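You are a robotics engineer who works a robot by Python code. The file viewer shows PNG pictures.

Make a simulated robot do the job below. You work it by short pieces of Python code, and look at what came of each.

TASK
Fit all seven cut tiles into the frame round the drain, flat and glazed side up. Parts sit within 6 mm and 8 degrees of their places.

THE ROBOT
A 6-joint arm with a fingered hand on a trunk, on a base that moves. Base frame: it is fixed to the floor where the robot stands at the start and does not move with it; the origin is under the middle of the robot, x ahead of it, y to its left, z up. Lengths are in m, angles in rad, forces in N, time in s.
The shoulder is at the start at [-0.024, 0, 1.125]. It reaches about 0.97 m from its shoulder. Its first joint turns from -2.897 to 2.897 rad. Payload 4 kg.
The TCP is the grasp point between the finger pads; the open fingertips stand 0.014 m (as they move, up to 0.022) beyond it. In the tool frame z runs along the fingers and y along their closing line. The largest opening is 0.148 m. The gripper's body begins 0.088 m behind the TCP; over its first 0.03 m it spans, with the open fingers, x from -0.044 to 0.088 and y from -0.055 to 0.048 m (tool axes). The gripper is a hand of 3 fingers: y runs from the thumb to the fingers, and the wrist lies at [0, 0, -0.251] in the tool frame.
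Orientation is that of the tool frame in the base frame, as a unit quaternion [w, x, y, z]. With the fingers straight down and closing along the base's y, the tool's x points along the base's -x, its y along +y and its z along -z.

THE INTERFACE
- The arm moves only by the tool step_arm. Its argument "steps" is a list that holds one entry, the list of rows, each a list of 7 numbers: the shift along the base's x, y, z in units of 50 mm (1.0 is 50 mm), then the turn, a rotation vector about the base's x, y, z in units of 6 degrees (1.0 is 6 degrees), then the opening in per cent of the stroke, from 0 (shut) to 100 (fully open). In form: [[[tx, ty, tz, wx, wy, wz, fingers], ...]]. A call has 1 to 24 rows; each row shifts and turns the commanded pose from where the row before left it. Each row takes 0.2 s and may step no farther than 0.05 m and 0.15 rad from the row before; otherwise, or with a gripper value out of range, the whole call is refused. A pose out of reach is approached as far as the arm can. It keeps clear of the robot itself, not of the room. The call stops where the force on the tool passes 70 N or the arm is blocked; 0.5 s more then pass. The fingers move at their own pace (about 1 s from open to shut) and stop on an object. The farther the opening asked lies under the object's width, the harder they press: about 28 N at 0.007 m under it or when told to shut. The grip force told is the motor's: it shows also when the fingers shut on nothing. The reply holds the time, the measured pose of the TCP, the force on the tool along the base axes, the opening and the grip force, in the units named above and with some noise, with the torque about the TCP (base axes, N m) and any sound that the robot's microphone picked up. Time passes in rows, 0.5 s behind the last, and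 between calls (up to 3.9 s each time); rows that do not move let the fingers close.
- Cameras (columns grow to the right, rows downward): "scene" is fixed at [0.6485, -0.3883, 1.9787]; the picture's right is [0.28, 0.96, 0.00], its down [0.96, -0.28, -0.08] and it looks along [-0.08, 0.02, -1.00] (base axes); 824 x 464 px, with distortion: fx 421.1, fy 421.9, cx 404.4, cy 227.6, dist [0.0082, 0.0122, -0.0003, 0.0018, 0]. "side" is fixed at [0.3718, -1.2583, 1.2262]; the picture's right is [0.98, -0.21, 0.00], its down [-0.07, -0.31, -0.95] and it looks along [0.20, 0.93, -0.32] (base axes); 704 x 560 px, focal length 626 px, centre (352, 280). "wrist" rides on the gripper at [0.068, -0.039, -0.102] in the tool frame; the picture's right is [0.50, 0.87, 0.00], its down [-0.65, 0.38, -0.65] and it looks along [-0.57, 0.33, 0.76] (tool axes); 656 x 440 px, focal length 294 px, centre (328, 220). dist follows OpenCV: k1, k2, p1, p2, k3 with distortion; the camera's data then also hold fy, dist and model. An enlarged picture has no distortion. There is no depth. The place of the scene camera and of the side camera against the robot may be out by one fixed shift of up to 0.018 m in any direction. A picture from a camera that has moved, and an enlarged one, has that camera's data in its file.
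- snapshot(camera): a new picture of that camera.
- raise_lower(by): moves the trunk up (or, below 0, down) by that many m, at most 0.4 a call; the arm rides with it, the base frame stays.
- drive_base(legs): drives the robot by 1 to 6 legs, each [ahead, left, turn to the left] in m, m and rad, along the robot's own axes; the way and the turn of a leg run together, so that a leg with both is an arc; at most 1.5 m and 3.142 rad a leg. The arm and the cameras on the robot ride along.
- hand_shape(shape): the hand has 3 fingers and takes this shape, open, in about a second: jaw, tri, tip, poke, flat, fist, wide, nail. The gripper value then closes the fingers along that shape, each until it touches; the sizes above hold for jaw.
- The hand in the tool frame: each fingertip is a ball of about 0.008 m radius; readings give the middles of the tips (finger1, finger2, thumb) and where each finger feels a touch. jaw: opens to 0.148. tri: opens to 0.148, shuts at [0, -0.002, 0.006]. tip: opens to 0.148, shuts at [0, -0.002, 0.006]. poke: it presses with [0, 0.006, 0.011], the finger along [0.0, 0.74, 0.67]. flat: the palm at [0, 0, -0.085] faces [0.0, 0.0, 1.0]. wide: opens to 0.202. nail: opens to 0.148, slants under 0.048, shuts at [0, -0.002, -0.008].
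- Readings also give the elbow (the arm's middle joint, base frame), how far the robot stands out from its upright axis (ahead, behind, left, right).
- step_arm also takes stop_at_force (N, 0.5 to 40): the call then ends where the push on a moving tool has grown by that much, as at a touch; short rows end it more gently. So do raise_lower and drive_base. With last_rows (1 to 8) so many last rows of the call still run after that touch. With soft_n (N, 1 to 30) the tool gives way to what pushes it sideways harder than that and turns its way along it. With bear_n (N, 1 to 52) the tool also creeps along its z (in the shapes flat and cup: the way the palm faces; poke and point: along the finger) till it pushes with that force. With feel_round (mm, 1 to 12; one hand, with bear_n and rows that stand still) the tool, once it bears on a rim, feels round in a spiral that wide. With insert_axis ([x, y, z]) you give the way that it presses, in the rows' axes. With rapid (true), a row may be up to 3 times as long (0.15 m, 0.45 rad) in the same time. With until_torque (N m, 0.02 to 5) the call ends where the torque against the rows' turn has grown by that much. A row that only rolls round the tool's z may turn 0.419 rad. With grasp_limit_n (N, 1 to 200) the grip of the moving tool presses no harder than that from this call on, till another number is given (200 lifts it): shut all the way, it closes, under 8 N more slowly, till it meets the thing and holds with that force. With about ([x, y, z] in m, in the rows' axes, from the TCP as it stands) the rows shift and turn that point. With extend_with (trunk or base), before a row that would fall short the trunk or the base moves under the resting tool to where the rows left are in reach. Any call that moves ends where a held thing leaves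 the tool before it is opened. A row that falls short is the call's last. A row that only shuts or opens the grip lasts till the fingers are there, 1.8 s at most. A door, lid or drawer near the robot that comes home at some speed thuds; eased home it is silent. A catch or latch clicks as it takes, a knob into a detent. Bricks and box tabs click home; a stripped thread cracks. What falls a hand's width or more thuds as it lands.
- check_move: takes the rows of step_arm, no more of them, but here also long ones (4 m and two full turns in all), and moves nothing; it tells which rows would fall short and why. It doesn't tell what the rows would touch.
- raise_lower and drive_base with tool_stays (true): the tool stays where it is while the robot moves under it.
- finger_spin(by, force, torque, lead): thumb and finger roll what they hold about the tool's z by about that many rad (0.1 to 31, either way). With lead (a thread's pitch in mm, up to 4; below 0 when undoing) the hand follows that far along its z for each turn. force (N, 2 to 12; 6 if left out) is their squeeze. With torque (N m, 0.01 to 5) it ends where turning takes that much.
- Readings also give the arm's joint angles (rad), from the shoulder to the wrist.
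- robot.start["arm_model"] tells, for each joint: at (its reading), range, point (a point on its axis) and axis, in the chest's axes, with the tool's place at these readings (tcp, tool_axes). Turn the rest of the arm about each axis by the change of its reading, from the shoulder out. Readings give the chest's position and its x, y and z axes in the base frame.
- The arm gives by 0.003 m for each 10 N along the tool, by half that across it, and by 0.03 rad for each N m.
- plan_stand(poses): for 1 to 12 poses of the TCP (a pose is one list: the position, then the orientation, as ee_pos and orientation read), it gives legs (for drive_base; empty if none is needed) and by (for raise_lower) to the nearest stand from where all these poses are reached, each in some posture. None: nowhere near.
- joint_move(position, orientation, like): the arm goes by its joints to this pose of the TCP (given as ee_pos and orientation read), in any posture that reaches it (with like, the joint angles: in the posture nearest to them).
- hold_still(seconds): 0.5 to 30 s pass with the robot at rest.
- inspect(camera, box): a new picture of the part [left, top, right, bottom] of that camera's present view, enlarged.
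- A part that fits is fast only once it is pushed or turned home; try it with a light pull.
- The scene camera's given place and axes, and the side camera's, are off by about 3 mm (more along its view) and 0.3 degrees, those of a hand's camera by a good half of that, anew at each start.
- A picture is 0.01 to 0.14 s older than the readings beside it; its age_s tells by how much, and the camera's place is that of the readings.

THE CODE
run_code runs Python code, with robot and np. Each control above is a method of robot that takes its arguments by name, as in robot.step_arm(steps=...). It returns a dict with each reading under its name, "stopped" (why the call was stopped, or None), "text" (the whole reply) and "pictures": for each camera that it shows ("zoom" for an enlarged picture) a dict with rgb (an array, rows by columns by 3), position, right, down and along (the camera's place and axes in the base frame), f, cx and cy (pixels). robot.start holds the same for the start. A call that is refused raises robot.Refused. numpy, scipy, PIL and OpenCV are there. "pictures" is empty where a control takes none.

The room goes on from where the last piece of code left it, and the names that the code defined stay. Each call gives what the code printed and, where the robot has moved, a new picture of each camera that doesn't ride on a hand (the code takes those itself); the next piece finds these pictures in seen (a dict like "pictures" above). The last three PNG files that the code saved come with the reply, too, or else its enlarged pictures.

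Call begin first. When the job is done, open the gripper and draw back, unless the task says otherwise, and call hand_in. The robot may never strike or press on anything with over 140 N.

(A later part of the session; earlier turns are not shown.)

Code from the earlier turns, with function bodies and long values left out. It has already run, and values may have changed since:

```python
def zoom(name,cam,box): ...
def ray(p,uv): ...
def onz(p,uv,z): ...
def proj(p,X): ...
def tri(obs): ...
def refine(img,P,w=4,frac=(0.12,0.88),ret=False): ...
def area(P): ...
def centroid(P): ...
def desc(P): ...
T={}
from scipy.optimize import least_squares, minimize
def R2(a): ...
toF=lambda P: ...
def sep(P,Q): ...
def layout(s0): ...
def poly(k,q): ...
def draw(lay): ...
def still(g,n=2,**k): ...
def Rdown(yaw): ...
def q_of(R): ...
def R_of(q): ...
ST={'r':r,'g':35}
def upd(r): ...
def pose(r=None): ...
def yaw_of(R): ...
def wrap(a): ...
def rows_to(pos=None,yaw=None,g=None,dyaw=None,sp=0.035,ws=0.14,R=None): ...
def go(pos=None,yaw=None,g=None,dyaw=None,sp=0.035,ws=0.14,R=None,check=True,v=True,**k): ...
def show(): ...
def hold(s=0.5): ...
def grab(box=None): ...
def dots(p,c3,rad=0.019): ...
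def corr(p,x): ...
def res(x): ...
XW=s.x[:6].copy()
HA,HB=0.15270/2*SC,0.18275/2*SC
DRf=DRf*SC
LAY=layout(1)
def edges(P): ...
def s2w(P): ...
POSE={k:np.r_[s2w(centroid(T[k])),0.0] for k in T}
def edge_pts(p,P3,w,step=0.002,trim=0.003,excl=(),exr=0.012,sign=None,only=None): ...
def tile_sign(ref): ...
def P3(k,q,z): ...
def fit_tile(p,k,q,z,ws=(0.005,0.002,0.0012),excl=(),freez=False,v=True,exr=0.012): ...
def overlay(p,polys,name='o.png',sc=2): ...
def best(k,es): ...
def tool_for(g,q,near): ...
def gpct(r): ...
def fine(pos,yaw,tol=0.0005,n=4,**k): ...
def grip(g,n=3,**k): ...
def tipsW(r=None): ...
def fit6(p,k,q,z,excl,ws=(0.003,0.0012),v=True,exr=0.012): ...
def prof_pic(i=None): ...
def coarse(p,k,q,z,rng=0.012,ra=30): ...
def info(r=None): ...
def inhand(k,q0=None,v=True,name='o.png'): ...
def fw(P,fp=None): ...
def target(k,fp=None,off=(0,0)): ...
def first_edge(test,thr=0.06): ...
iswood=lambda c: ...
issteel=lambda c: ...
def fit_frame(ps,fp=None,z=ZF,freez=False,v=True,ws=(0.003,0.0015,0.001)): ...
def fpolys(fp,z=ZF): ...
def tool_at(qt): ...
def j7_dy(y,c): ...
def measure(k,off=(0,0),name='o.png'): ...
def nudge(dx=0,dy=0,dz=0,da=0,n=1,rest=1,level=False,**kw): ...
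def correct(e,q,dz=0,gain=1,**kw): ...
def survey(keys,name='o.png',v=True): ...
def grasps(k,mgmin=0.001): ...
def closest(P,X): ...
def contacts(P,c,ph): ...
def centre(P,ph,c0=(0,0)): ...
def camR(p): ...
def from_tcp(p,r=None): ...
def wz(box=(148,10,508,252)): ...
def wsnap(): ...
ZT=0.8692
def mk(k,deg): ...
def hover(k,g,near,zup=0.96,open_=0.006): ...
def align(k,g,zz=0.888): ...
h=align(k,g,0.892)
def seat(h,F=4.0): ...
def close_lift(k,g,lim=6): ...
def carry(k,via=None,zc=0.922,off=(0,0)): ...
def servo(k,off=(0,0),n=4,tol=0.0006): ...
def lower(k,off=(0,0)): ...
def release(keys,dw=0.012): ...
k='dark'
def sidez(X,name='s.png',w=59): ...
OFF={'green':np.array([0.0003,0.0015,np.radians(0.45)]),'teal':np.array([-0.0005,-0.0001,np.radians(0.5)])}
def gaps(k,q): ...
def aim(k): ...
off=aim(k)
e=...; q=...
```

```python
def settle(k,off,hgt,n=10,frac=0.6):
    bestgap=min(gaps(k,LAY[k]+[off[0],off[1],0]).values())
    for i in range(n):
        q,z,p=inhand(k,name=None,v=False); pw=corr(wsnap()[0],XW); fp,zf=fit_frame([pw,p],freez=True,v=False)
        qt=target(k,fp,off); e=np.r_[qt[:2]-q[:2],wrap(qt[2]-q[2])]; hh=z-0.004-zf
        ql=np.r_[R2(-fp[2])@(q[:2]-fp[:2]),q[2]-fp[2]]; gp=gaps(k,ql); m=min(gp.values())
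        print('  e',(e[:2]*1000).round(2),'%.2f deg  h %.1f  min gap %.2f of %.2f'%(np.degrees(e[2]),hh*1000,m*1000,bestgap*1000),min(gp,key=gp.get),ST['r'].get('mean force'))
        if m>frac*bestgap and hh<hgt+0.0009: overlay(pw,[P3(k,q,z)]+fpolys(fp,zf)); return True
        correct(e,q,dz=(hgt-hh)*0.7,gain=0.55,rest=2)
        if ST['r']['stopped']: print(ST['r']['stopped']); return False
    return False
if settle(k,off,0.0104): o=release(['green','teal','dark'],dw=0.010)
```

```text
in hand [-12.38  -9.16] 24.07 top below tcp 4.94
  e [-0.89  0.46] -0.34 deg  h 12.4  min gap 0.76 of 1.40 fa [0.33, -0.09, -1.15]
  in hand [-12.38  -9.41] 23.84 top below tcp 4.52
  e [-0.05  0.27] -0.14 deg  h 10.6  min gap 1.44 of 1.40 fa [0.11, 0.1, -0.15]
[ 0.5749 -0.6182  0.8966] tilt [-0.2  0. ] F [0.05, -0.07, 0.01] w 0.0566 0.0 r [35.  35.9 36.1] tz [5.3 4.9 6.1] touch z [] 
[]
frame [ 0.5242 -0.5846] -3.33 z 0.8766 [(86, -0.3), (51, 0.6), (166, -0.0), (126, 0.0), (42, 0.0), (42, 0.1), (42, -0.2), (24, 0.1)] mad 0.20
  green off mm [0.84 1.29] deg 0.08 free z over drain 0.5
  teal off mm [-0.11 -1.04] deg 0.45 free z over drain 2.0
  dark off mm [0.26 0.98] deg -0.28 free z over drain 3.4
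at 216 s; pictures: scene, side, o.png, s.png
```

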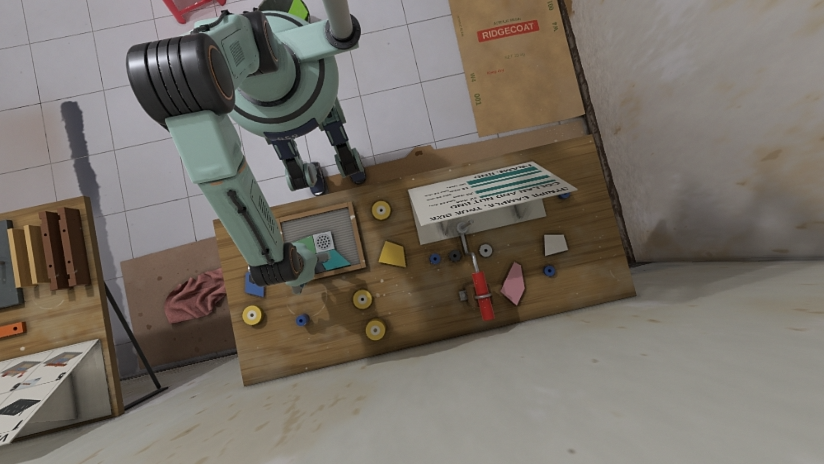

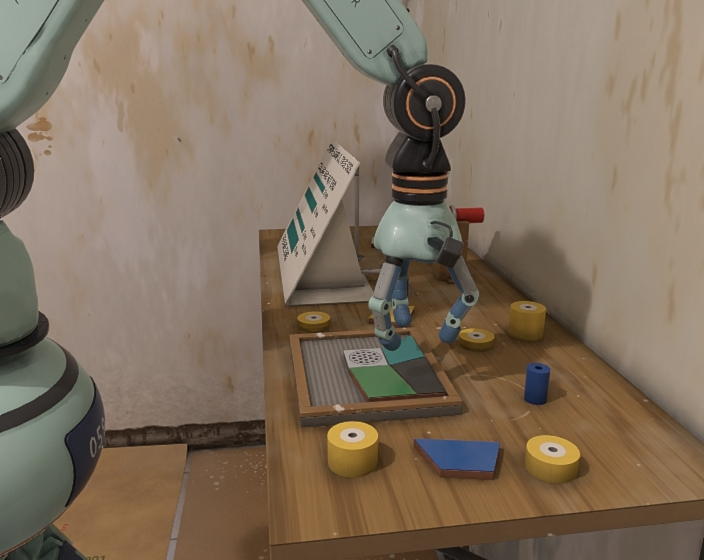

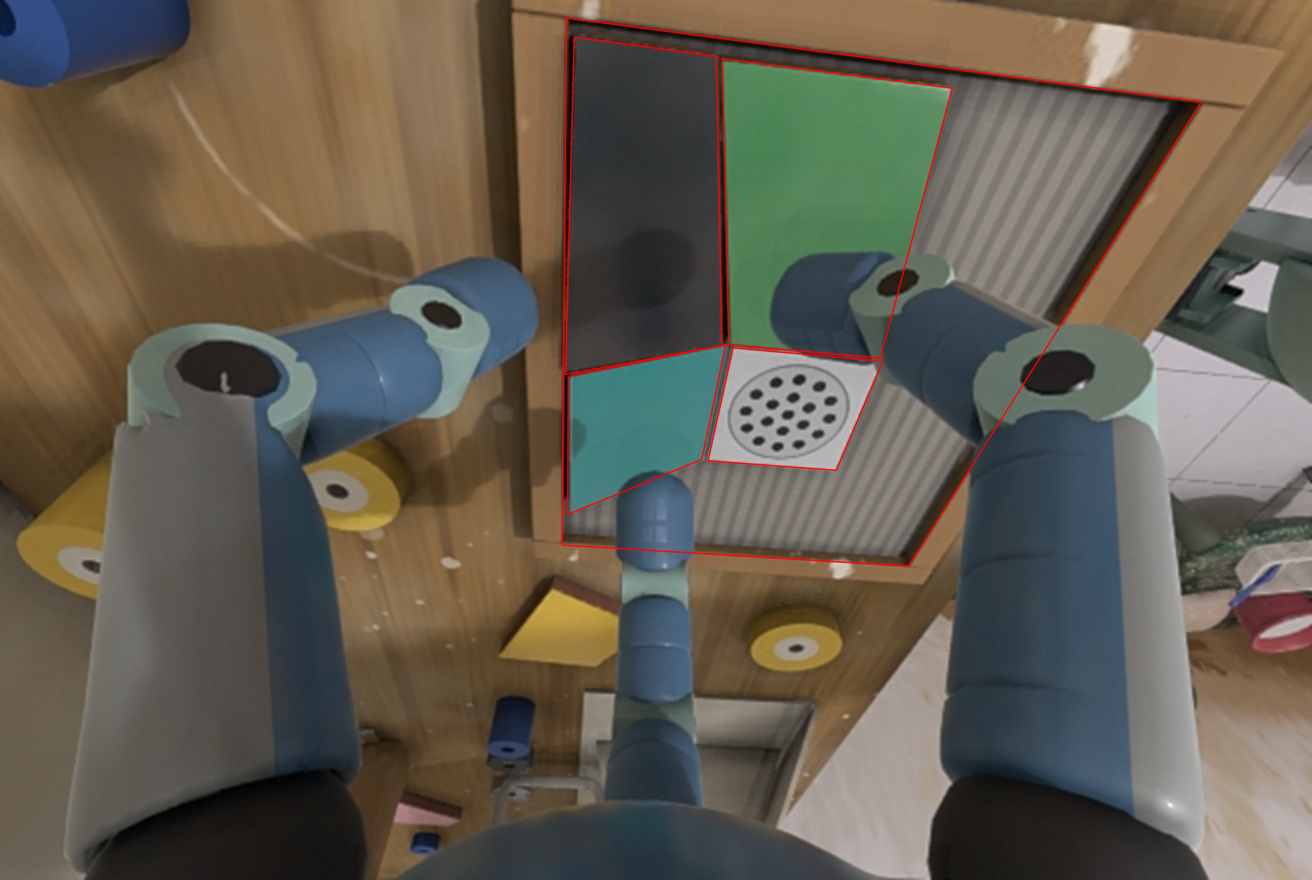

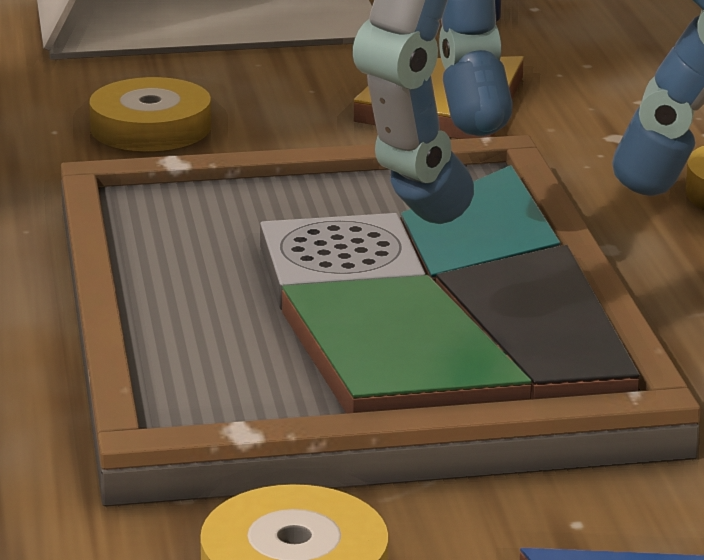

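```python
OFF['dark']=np.array([0.0002,0.0006,0]); OFF['green']=np.array([0.0005,0.0014,np.radians(0.3)]); OFF['teal']=np.array([-0.0003,-0.0004,np.radians(0.5)])
k='yellow'; g=mk(k,88)
go([0.57,-0.58,0.95],v=False); go([0.59,-0.54,0.94],dyaw=np.radians(-182)-yaw_of(pose()[1]),g=float(gpct(g['r']+0.006)))
go([0.60,-0.45,0.93],sp=0.02,stop_at_force=4)
zoom('c','scene',[300,160,500,290]); zoom('c2','side',[270,60,520,340])
```

```text
yellow 88 [-6.074  -0.2055] [(36.5, -6, 6.9), (36.5, 27, 5.9), (36.5, 5, 27.6)]
[ 0.5901 -0.539   0.9417] yaw 177.59 tilt [ 0.23 -0.12] F [0.2, -0.1, -0.5] w 0.0696 0.0 J [-0.1   0.4   0.    1.89 -0.03  0.71  1.73]
[ 0.6004 -0.4495  0.9303] yaw 177.71 tilt [-0.46 -0.11] F [0.6, 0.8, 0.7] w 0.0696 0.1 J [-0.28  0.48  0.    1.79 -0.05  0.75  1.92]
c (460, 824, 3) 1492.4 427.9 239.0
c2 (560, 704, 3) 1251.7 266.0 440.0
at 228 s; pictures: scene, side, 365_zoom.png, 366_zoom.png
```

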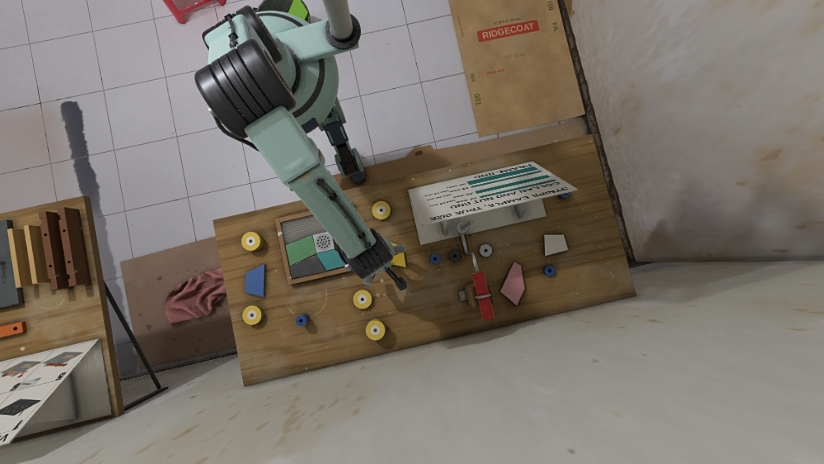

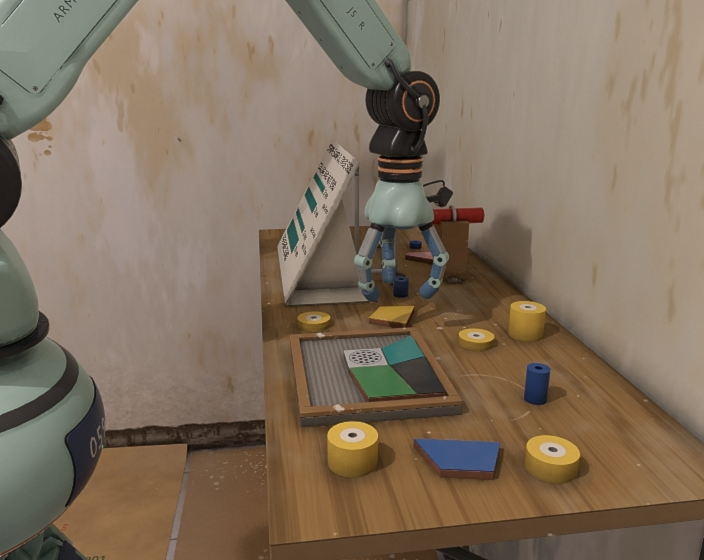

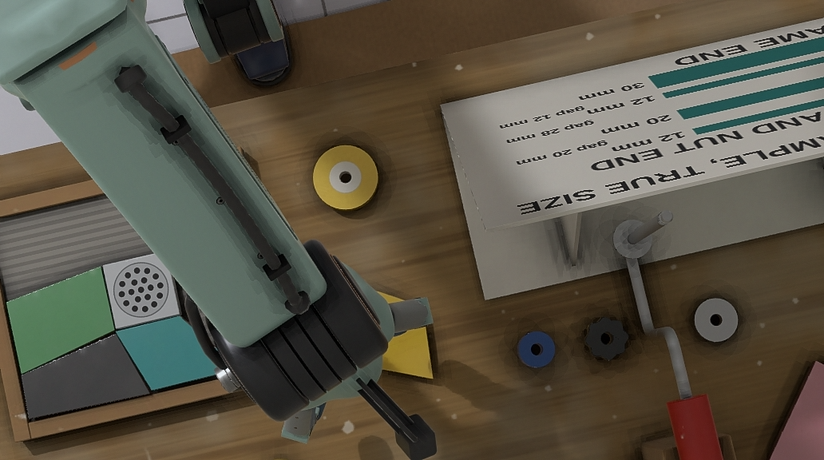

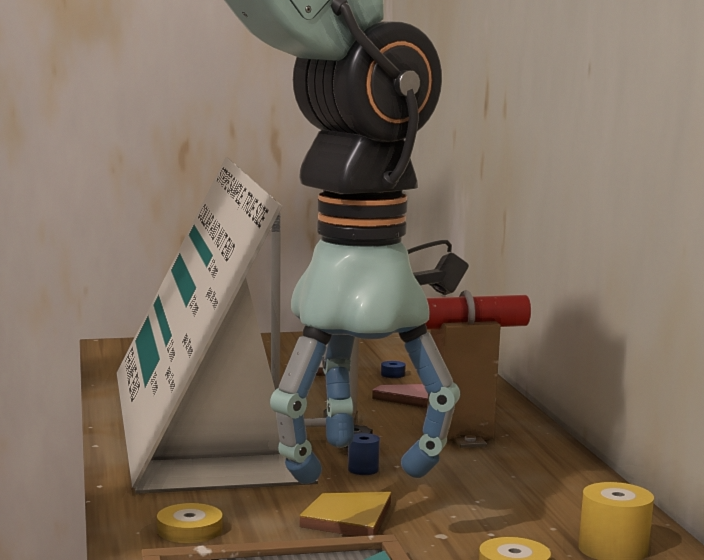

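```python
hover(k,g,178,zup=0.925,open_=0.006); h=align(k,g,0.892); seat(h); close_lift(k,g); sidez(pose()[0]-[0,0,0.005],w=60)
```

```text
[ 0.6031 -0.4111  0.924 ] yaw 177.82 tilt [ 0.11 -0.  ] F [0.0, 0.6, -0.3] w 0.0696 0.0 J [-0.35  0.52  0.    1.74 -0.06  0.75  2.  ]
Traceback (most recent call last):
  File "code44", line 1, in <module>
    hover(k,g,178,zup=0.925,open_=0.006); h=align(k,g,0.892); seat(h); close_lift(k,g); sidez(pose()[0]-[0,0,0.005],w=60)
    ~~~~~^^^^^^^^^^^^^^^^^^^^^^^^^^^^^^^
  File "code31", line 11, in hover
    p=wz(); q=coarse(p,k,POSE[k],ZT,ra=12); q,z=fit_tile(p,k,q,ZT,freez=True); POSE[k]=q; overlay(p,[P3(k,q,z)])
                                                ~~~~~~~~^^^^^^^^^^^^^^^^^^^^^
  File "code16", line 43, in fit_tile
    I=np.array([a for a,b in pts]); O,D=zip(*[ray(p,b) for a,b in pts]);O=np.array(O);D=np.array(D)
                                    ^^^
ValueError: not enough values to unpack (expected 2, got 0)
at 230 s; pictures: scene, side, 373_zoom.png
```

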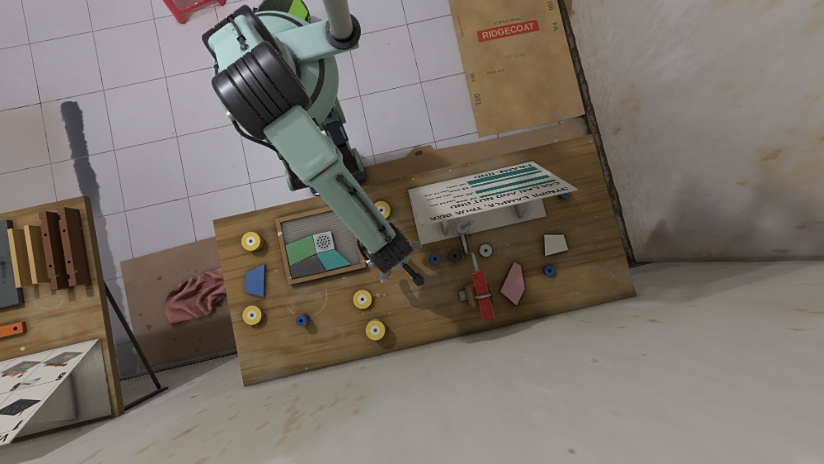

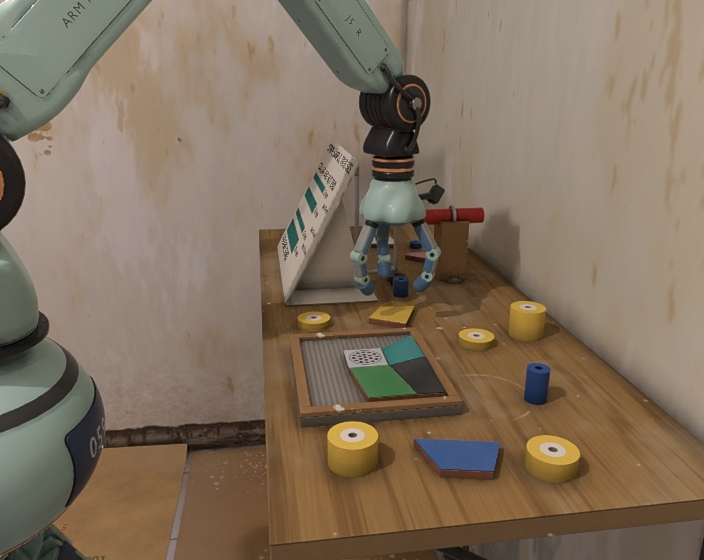

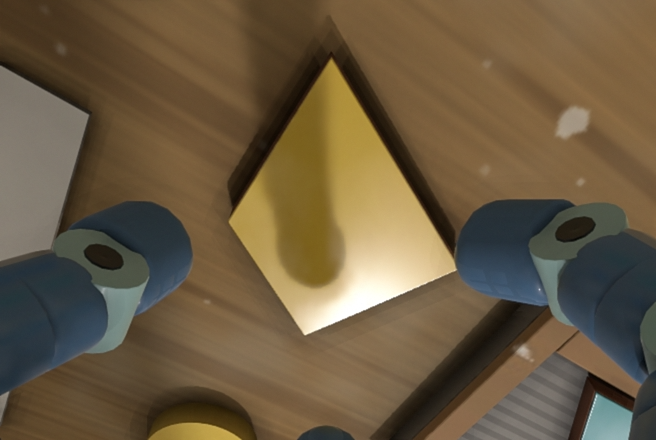

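```python
def tile_sign(ref):
    ref=np.array(ref,float); rc=ref/ref.sum()
    def f(prof):
        ins=prof[:8].mean(0); ok=np.abs(ins/ins.sum()-rc).sum()<0.12 and 0.4<ins.sum()/ref.sum()<2.2
        t=ST.get('test')
        if t is not None: ok=t(ins) and prof[:8].std(0).max()<10
        if not ok: return None
        g=np.linalg.norm(prof[6:]-prof[:-6],axis=1)
        ch=prof/(prof.sum(1,keepdims=True)+20); g=g/ins.sum()+np.linalg.norm(ch[6:]-ch[:-6],axis=1)*1.5
        if g.max()<0.07: return None
        j=np.argmax(g>0.6*g.max())
        while j+1<len(g) and g[j+1]>g[j]: j+=1
        if j<3 or j>len(g)-4: return None
        return (g[j-3:j+4]**2@np.arange(j-3,j+4))/(g[j-3:j+4]**2).sum()+3
    return f
TEST={'yellow':lambda c:(c[1]>0.74*c[0] and c[0]>=c[1] and c[2]<0.55*c[1] and c[0]>85) or (c[0]>175 and c[1]>140 and c[0]>=c[2])}
_fit_tile=fit_tile
def fit_tile(p,k,*a,**kw):
    ST['test']=TEST.get(k); return _fit_tile(p,k,*a,**kw)
p=wz(); q,z=fit_tile(p,k,POSE[k],ZT,freez=True); print(POSE[k]); POSE[k]=q; overlay(p,[P3(k,q,z)],'a.png')
h=align(k,g,0.892)
```

```text
yellow fit [ 0.6085 -0.413 ] 0.40 deg z 0.8682 edges [(34, -0.04), (25, 0.1), (22, -0.18), (25, 0.15)] mad 0.11
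[ 0.6093 -0.4119  0.    ]
  align [-1.2  0.4] 0.14 top below tcp 22.7 tilt [0.12 0.11]
  align [0.2 0.1] 0.00 top below tcp 22.9 tilt [0.12 0.11]
at 232 s; pictures: scene, side, a.png, o.png
```

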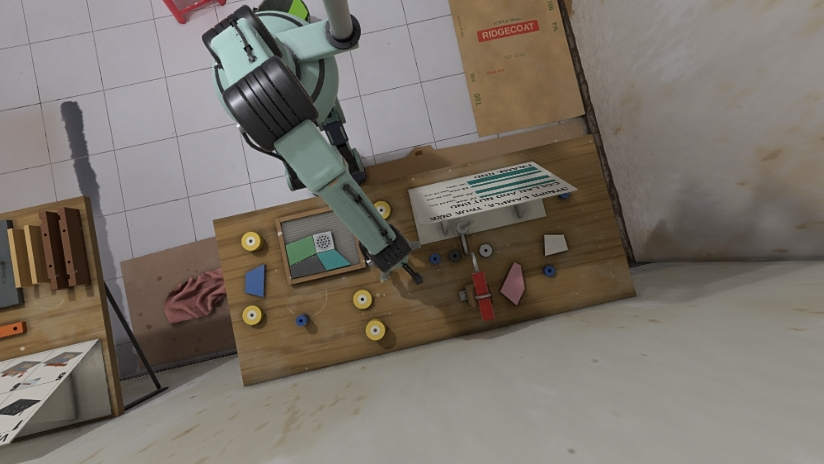

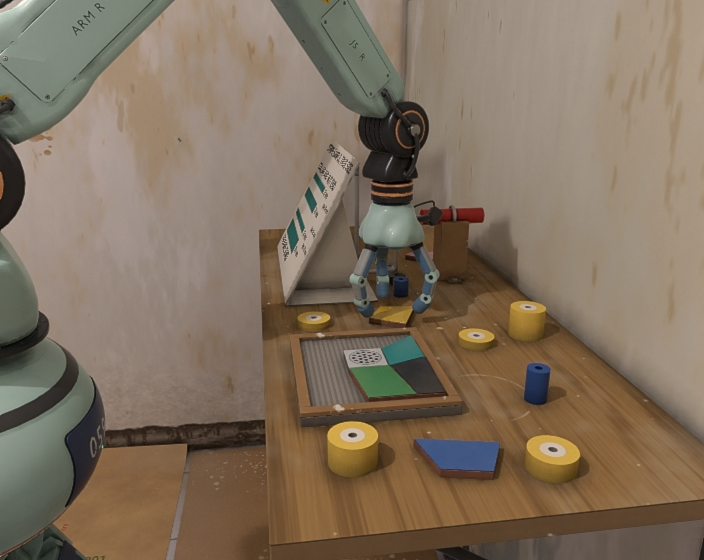

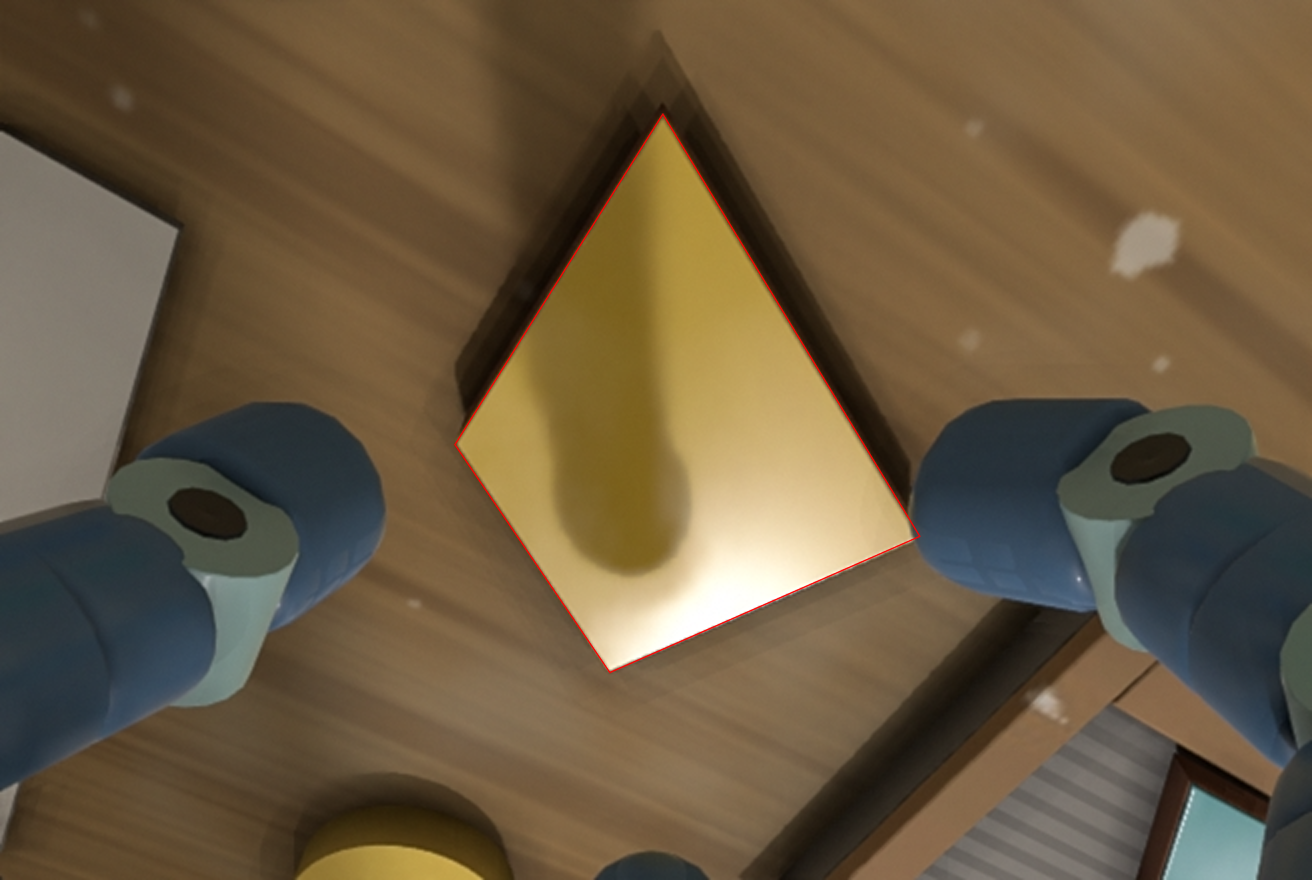

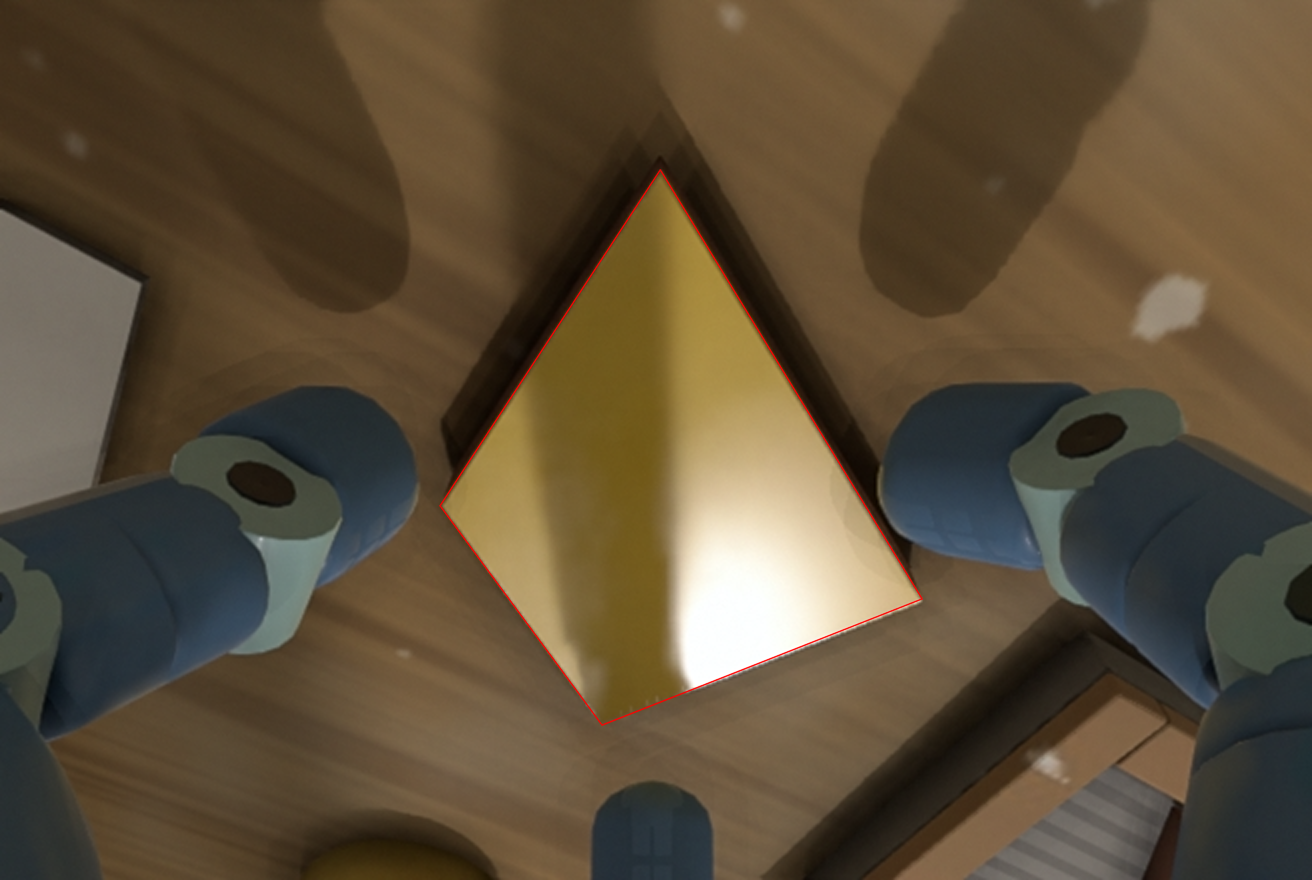

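```python
seat(h); close_lift(k,g); sidez(pose()[0]-[0,0,0.005],w=60)
```

```text
[ 0.6025 -0.4125  0.8759] tilt [-0.  -0.2] F [0.08, 0.12, 1.77] w 0.069 0.1 r [43.  42.4 42.8] tz [6.5 6.2 5.4] touch z [14.7, 14.9, None] 
[ 0.6024 -0.4125  0.8757] tilt [-0.  -0.2] F [0.52, 0.16, 2.99] w 0.0691 0.0 r [43.  42.4 42.8] tz [6.5 6.2 5.4] touch z [14.3, 15.5, None] 
[ 0.6016 -0.413   0.875 ] tilt [ 0.1 -0.3] F [0.04, 0.07, 6.58] w 0.0697 0.0 r [43.  42.4 42.8] tz [6.5 6.2 5.4] touch z [14.7, 15.8, None] 
[ 0.6017 -0.4134  0.8748] tilt [ 0.1 -0.3] F [0.14, -0.46, 6.74] w 0.0582 6.0 r [38.4 37.4 35. ] tz [4.7 5.1 4.8] touch z [9.4, 9.4, 6.1] 
yellow flat fit [ 0.6084 -0.4142] 0.19 z 0.8701 | 6dof [ 0.6084 -0.4141  0.8699] yaw,tilt [ 0.17 -0.71 -0.33] mad 0.05 [48 34 31 34]
  in hand [-6.75  0.58] -178.32 top below tcp 4.73
[ 0.6006 -0.4132  0.8841] tilt [-0.  -0.2] F [0.11, 0.51, -1.01] w 0.0582 6.0 r [37.4 37.4 35. ] tz [5.4 5.1 4.8] touch z [4.5, 4.9, 5.3] 
yellow flat fit [ 0.6072 -0.414 ] 0.12 z 0.8793 | 6dof [ 0.6072 -0.4139  0.8792] yaw,tilt [ 0.09 -0.53 -0.32] mad 0.04 [47 34 32 30]
  in hand [-6.61  0.63] -178.39 top below tcp 4.82
at 240 s; pictures: scene, side, o.png, s.png
```

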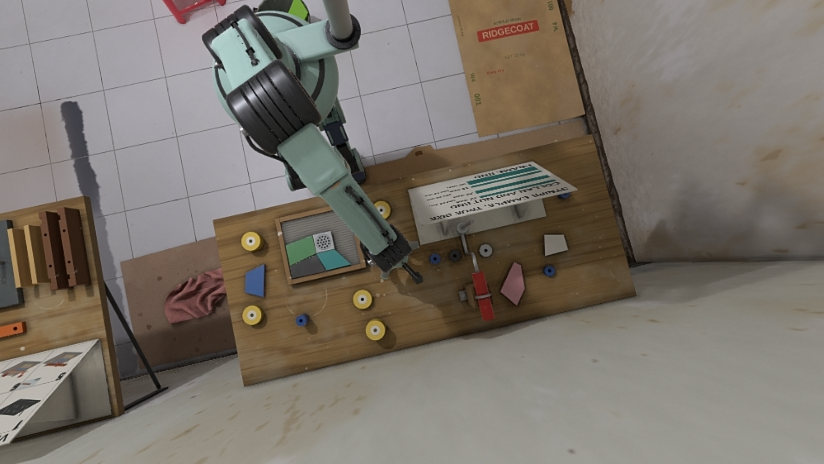

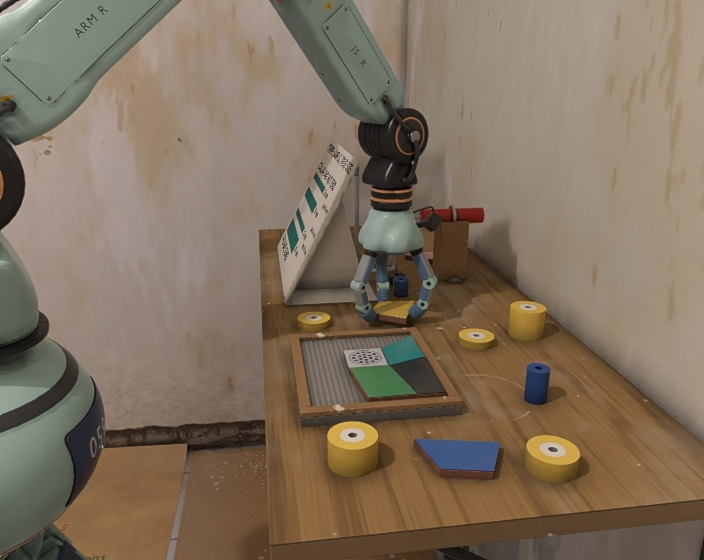

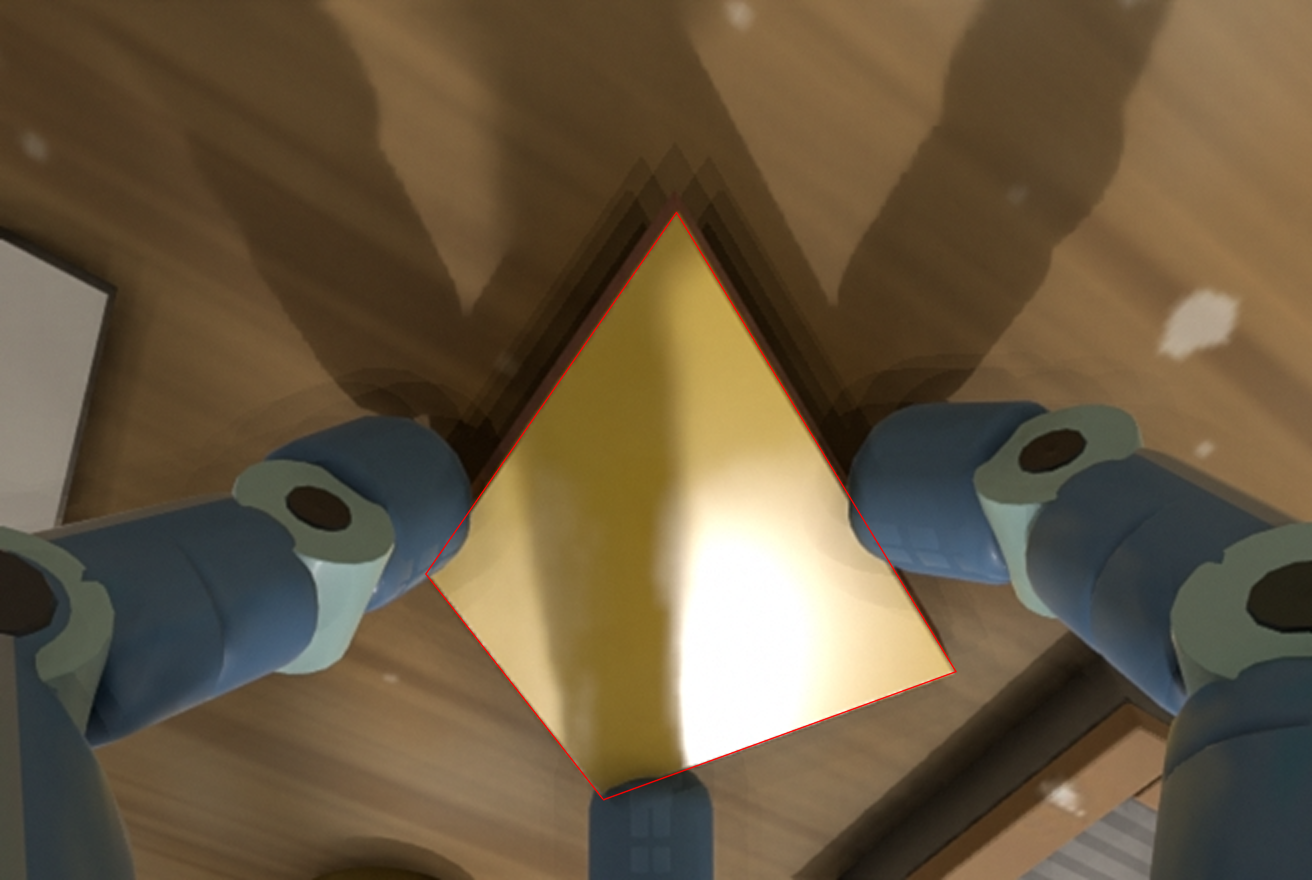

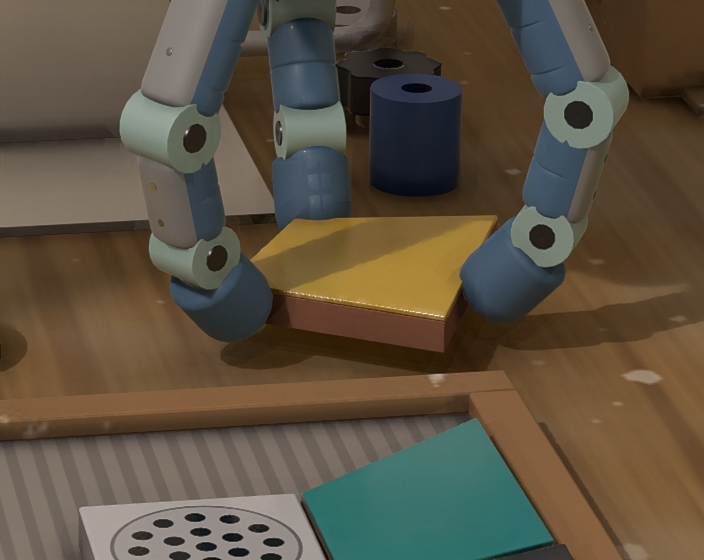

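```python
off=aim(k); off=np.array([off[0],-0.0003]); print({a:round(b*1000,1) for a,b in gaps(k,LAY[k]+[off[0],off[1],0]).items() if b<0.006})
carry(k,via=(0.58,-0.50),zc=0.92,off=off); servo(k,off,n=3,tol=0.0008); e,q,z,fp,zf=lower(k,off)
```

```text
aim [0.57 0.15] {'fa': np.float64(2.6), 'fb': np.float64(2.3), 'drain': np.float64(2.5), 'blue': np.float64(2.6), 'green': np.float64(2.4)}
{'fa': np.float64(2.6), 'fb': np.float64(1.9), 'drain': np.float64(3.0), 'blue': np.float64(3.0), 'green': np.float64(2.5)}
to [ 0.4707 -0.6451] turn 31.3
[ 0.4698 -0.6454  0.9012] tilt [-0.1 -0. ] F [-0.34, 0.51, -0.48] w 0.0572 5.9 r [37.  37.4 36.5] tz [4.6 5.9 5.2] touch z [5.6, 6.1, 6.7] 
  in hand [-6.31  0.01] -178.54 top below tcp 5.54
frame [ 0.5277 -0.5844] -3.69 z 0.8784 [(48, 0.0), None, (10, 0.0), (38, -0.0), None, None, (6, 0.7), (16, -0.0)] mad 0.10
  to go mm [3.18 1.14] deg 0.21 tile bottom over bed 13.2
  in hand [-6.33 -0.01] -178.57 top below tcp 5.54
frame [ 0.5268 -0.5846] -3.57 z 0.8790 [(48, -0.0), None, (18, -0.0), (38, 0.0), None, None, (8, 0.8), (22, -0.0)] mad 0.10
  to go mm [ 0.52 -0.2 ] deg -0.26 tile bottom over bed 14.1
[ 0.4721 -0.6442  0.8975] tilt [ 0.  -0.1] F [0.3, 0.8, 1.0] w 0.057 6.1 r [36.2 36.3 36.5] tz [5.8 6.1 5.2] touch z [7.8, 5.8, 6.1] stopped in row 6: the force on the tool changed by as much as was asked; the commanded pose now lies on the row's line, as far along as the tool got
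  in hand [-6.48 -0.15] -178.90 top below tcp 5.34
frame [ 0.527  -0.5845] -3.75 z 0.8790 [(46, 0.1), None, (12, -0.0), (33, -0.1), None, None, (10, 0.9), (23, -0.0)] mad 0.09
  to go mm [ 0.03 -0.36] deg 0.04 tile bottom over bed 9.1
at 248 s; pictures: scene, side, o.png, s.png
```

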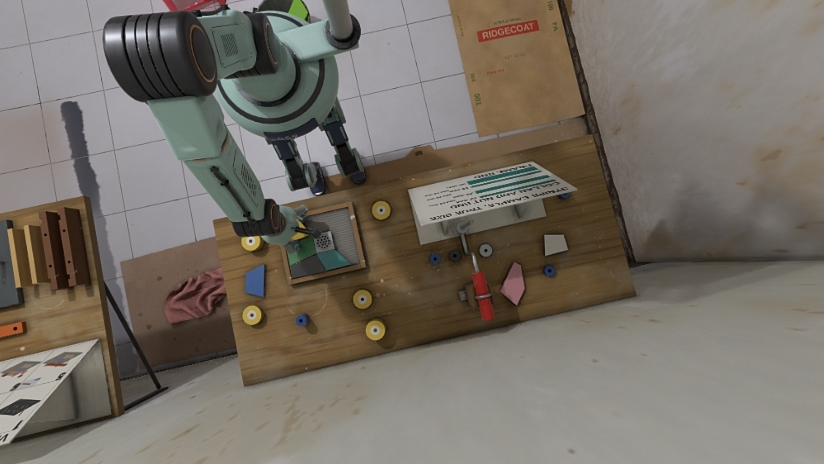

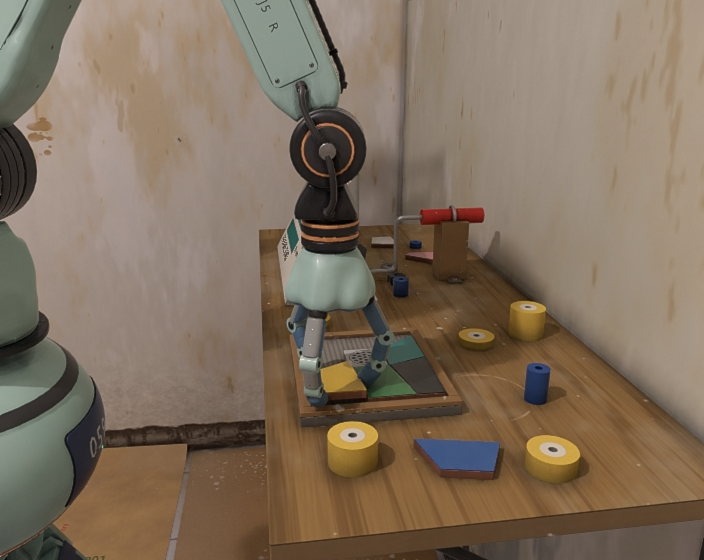

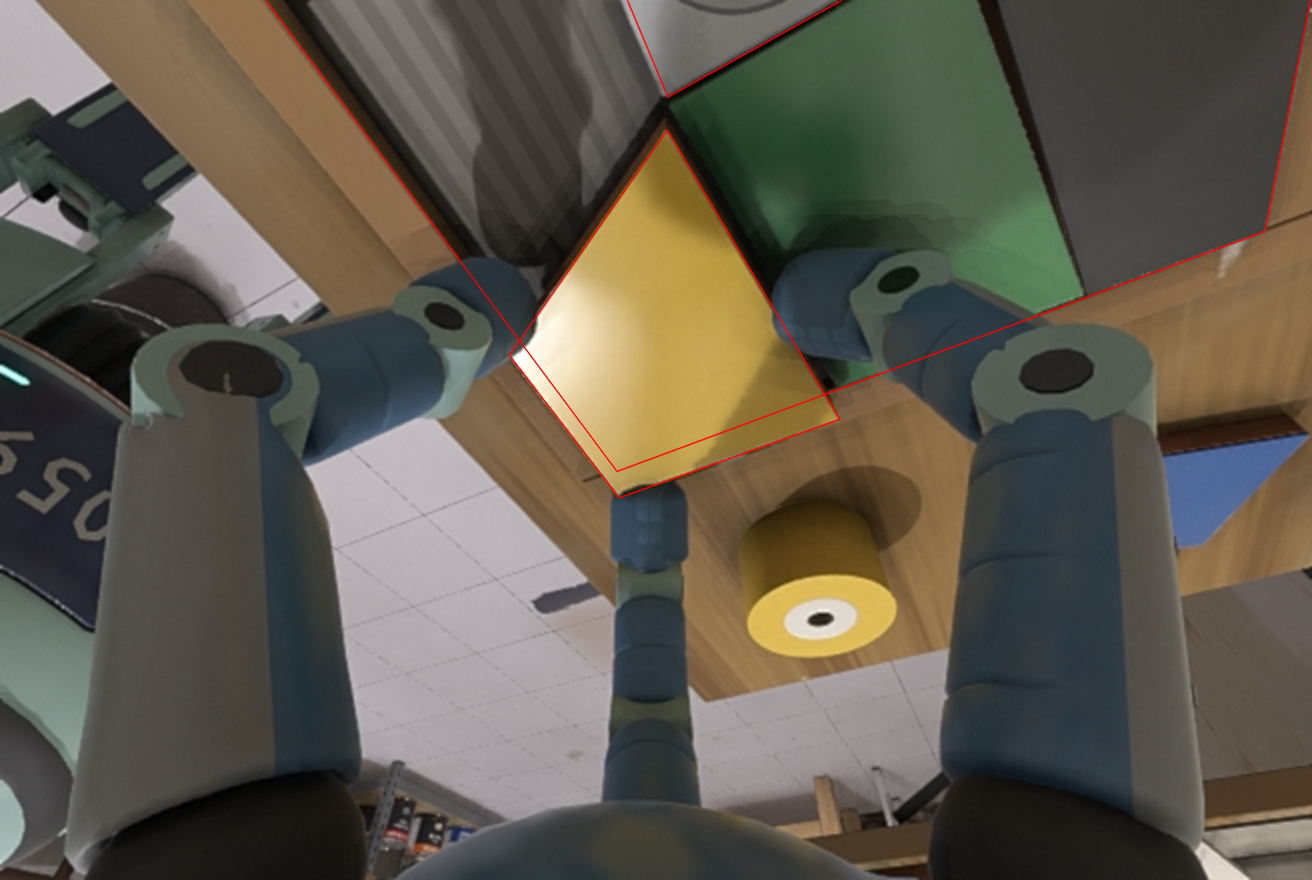

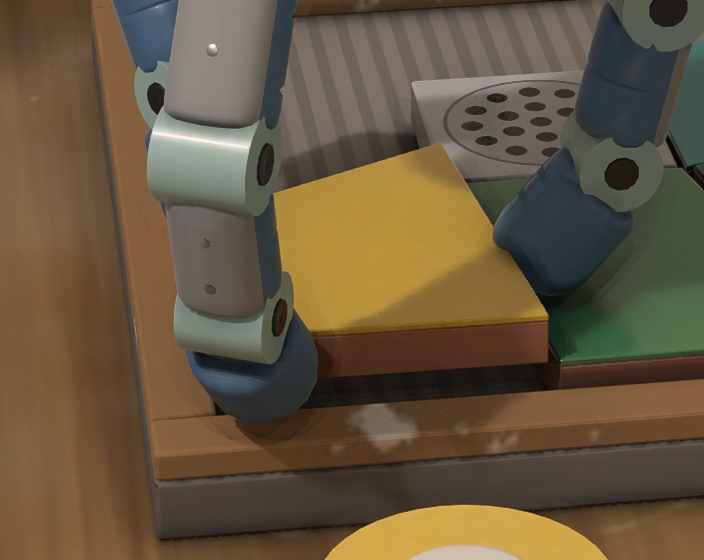

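```python
nudge(dz=0.0007,rest=2); info()
if settle(k,off,0.0098): o=release(['green','dark','yellow'],dw=0.010)
```

```text
[ 0.4718 -0.6445  0.8986] tilt [-0.1 -0. ] F [-0.1, 0.09, -0.03] w 0.057 6.0 r [36.2 36.3 36.5] tz [5.8 6.1 5.2] touch z [5.6, 6.5, 5.8] 
  in hand [-6.45 -0.17] -178.89 top below tcp 5.48
  e [0.32 0.54] 0.07 deg  h 9.9  min gap 1.33 of 1.87 fb [-0.1, 0.09, -0.03]
[ 0.4718 -0.6445  0.8988] tilt [-0.1 -0. ] F [-0.22, -0.01, -0.44] w 0.0668 0.0 r [42.  41.6 41.1] tz [6.2 6.2 6.4] touch z [] 
[]
frame [ 0.5278 -0.585 ] -3.37 z 0.8774 [(112, 0.0), None, (17, 0.0), (80, -0.1), None, None, (6, 0.7), (15, -0.4)] mad 0.11
  green off mm [-0.45  2.07] deg 0.67 free z over drain 1.0
  dark off mm [-1.03  1.44] deg 0.17 free z over drain 6.8
  yellow off mm [-0.6  -0.02] deg -0.72 free z over drain -0.6
at 252 s; pictures: scene, side, o.png, s.png
```

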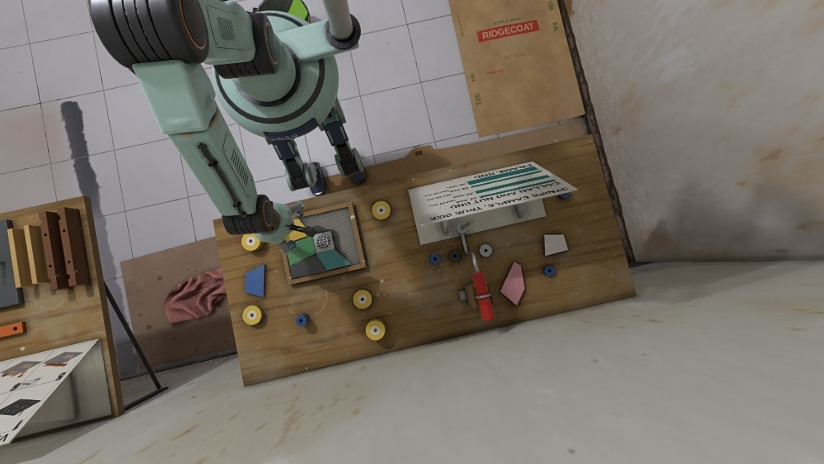

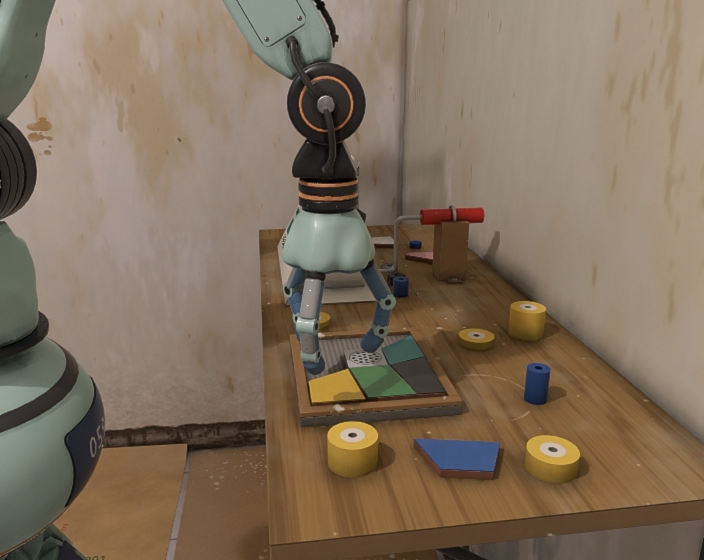

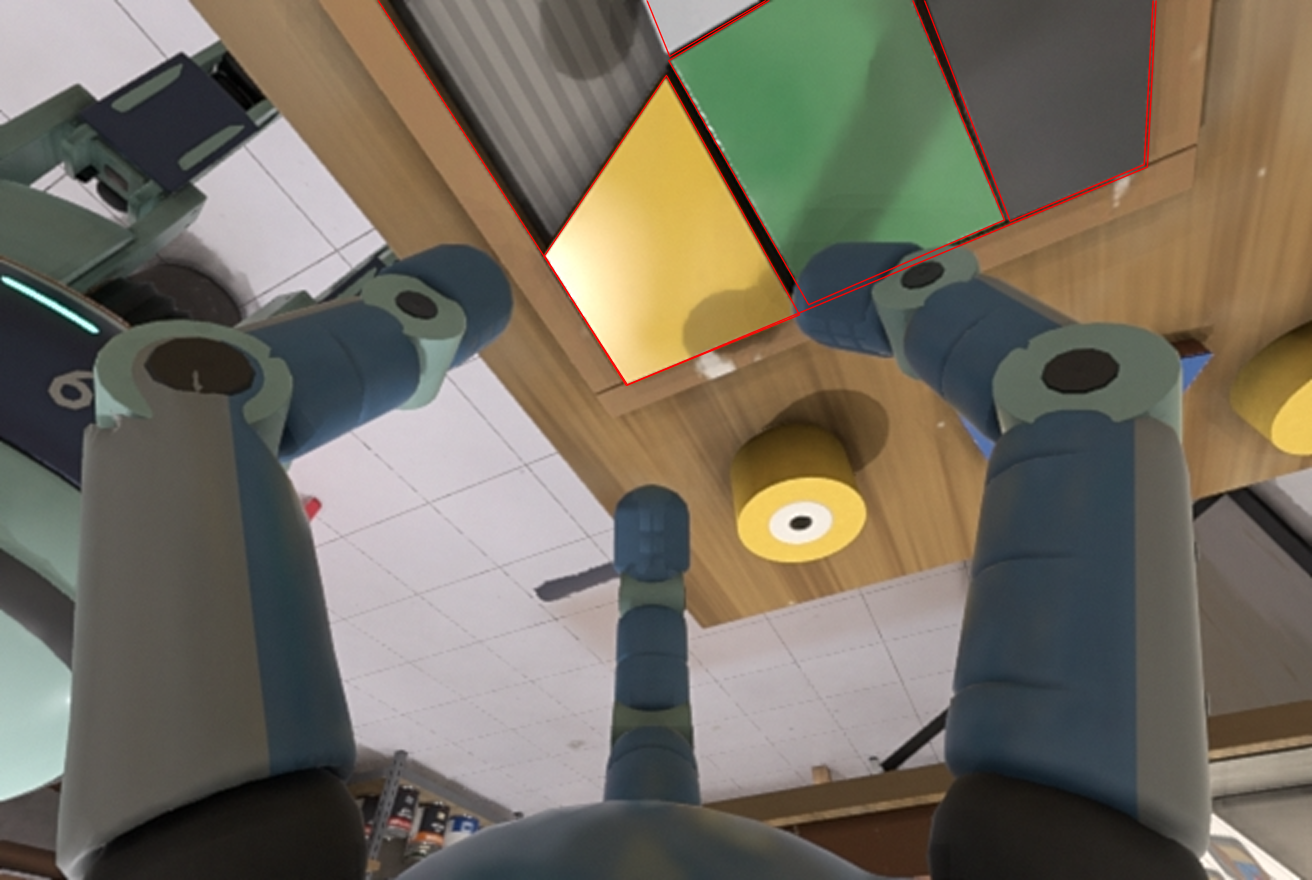

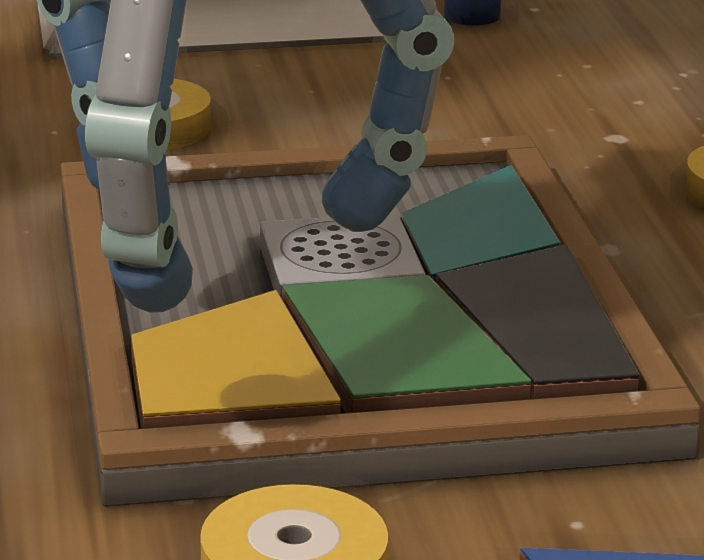

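```python
OFF['yellow']=np.array([-0.0002,-0.0003,np.radians(-0.7)])
k='blue'; g=mk(k,67); hover(k,g,-83,zup=0.945,open_=0.005); h=align(k,g,0.895); sidez(pose()[0]-[0,0,0.005],w=130)
```

```text
blue 67 [ 0.8745 -8.7719] [(35.9, 7, 32.5), (35.9, 3, 7.1), (35.9, 0, 0.0)]
[ 0.5746 -0.7843  0.9254] yaw -82.62 tilt [ 0.09 -0.08] F [0.5, 1.0, -0.5] w 0.0664 0.1 J [ 0.41  0.49  0.    1.81  0.08  0.72 -0.6 ]
blue fit [ 0.5732 -0.7734] 0.10 deg z 0.8703 edges [(22, 0.09), (22, -0.03), (37, 0.01), (24, -0.03)] mad 0.07
  align [0.6 0. ] 0.21 top below tcp 25.4 tilt [-0.05 -0.57]
at 257 s; pictures: scene, side, o.png, s.png
```

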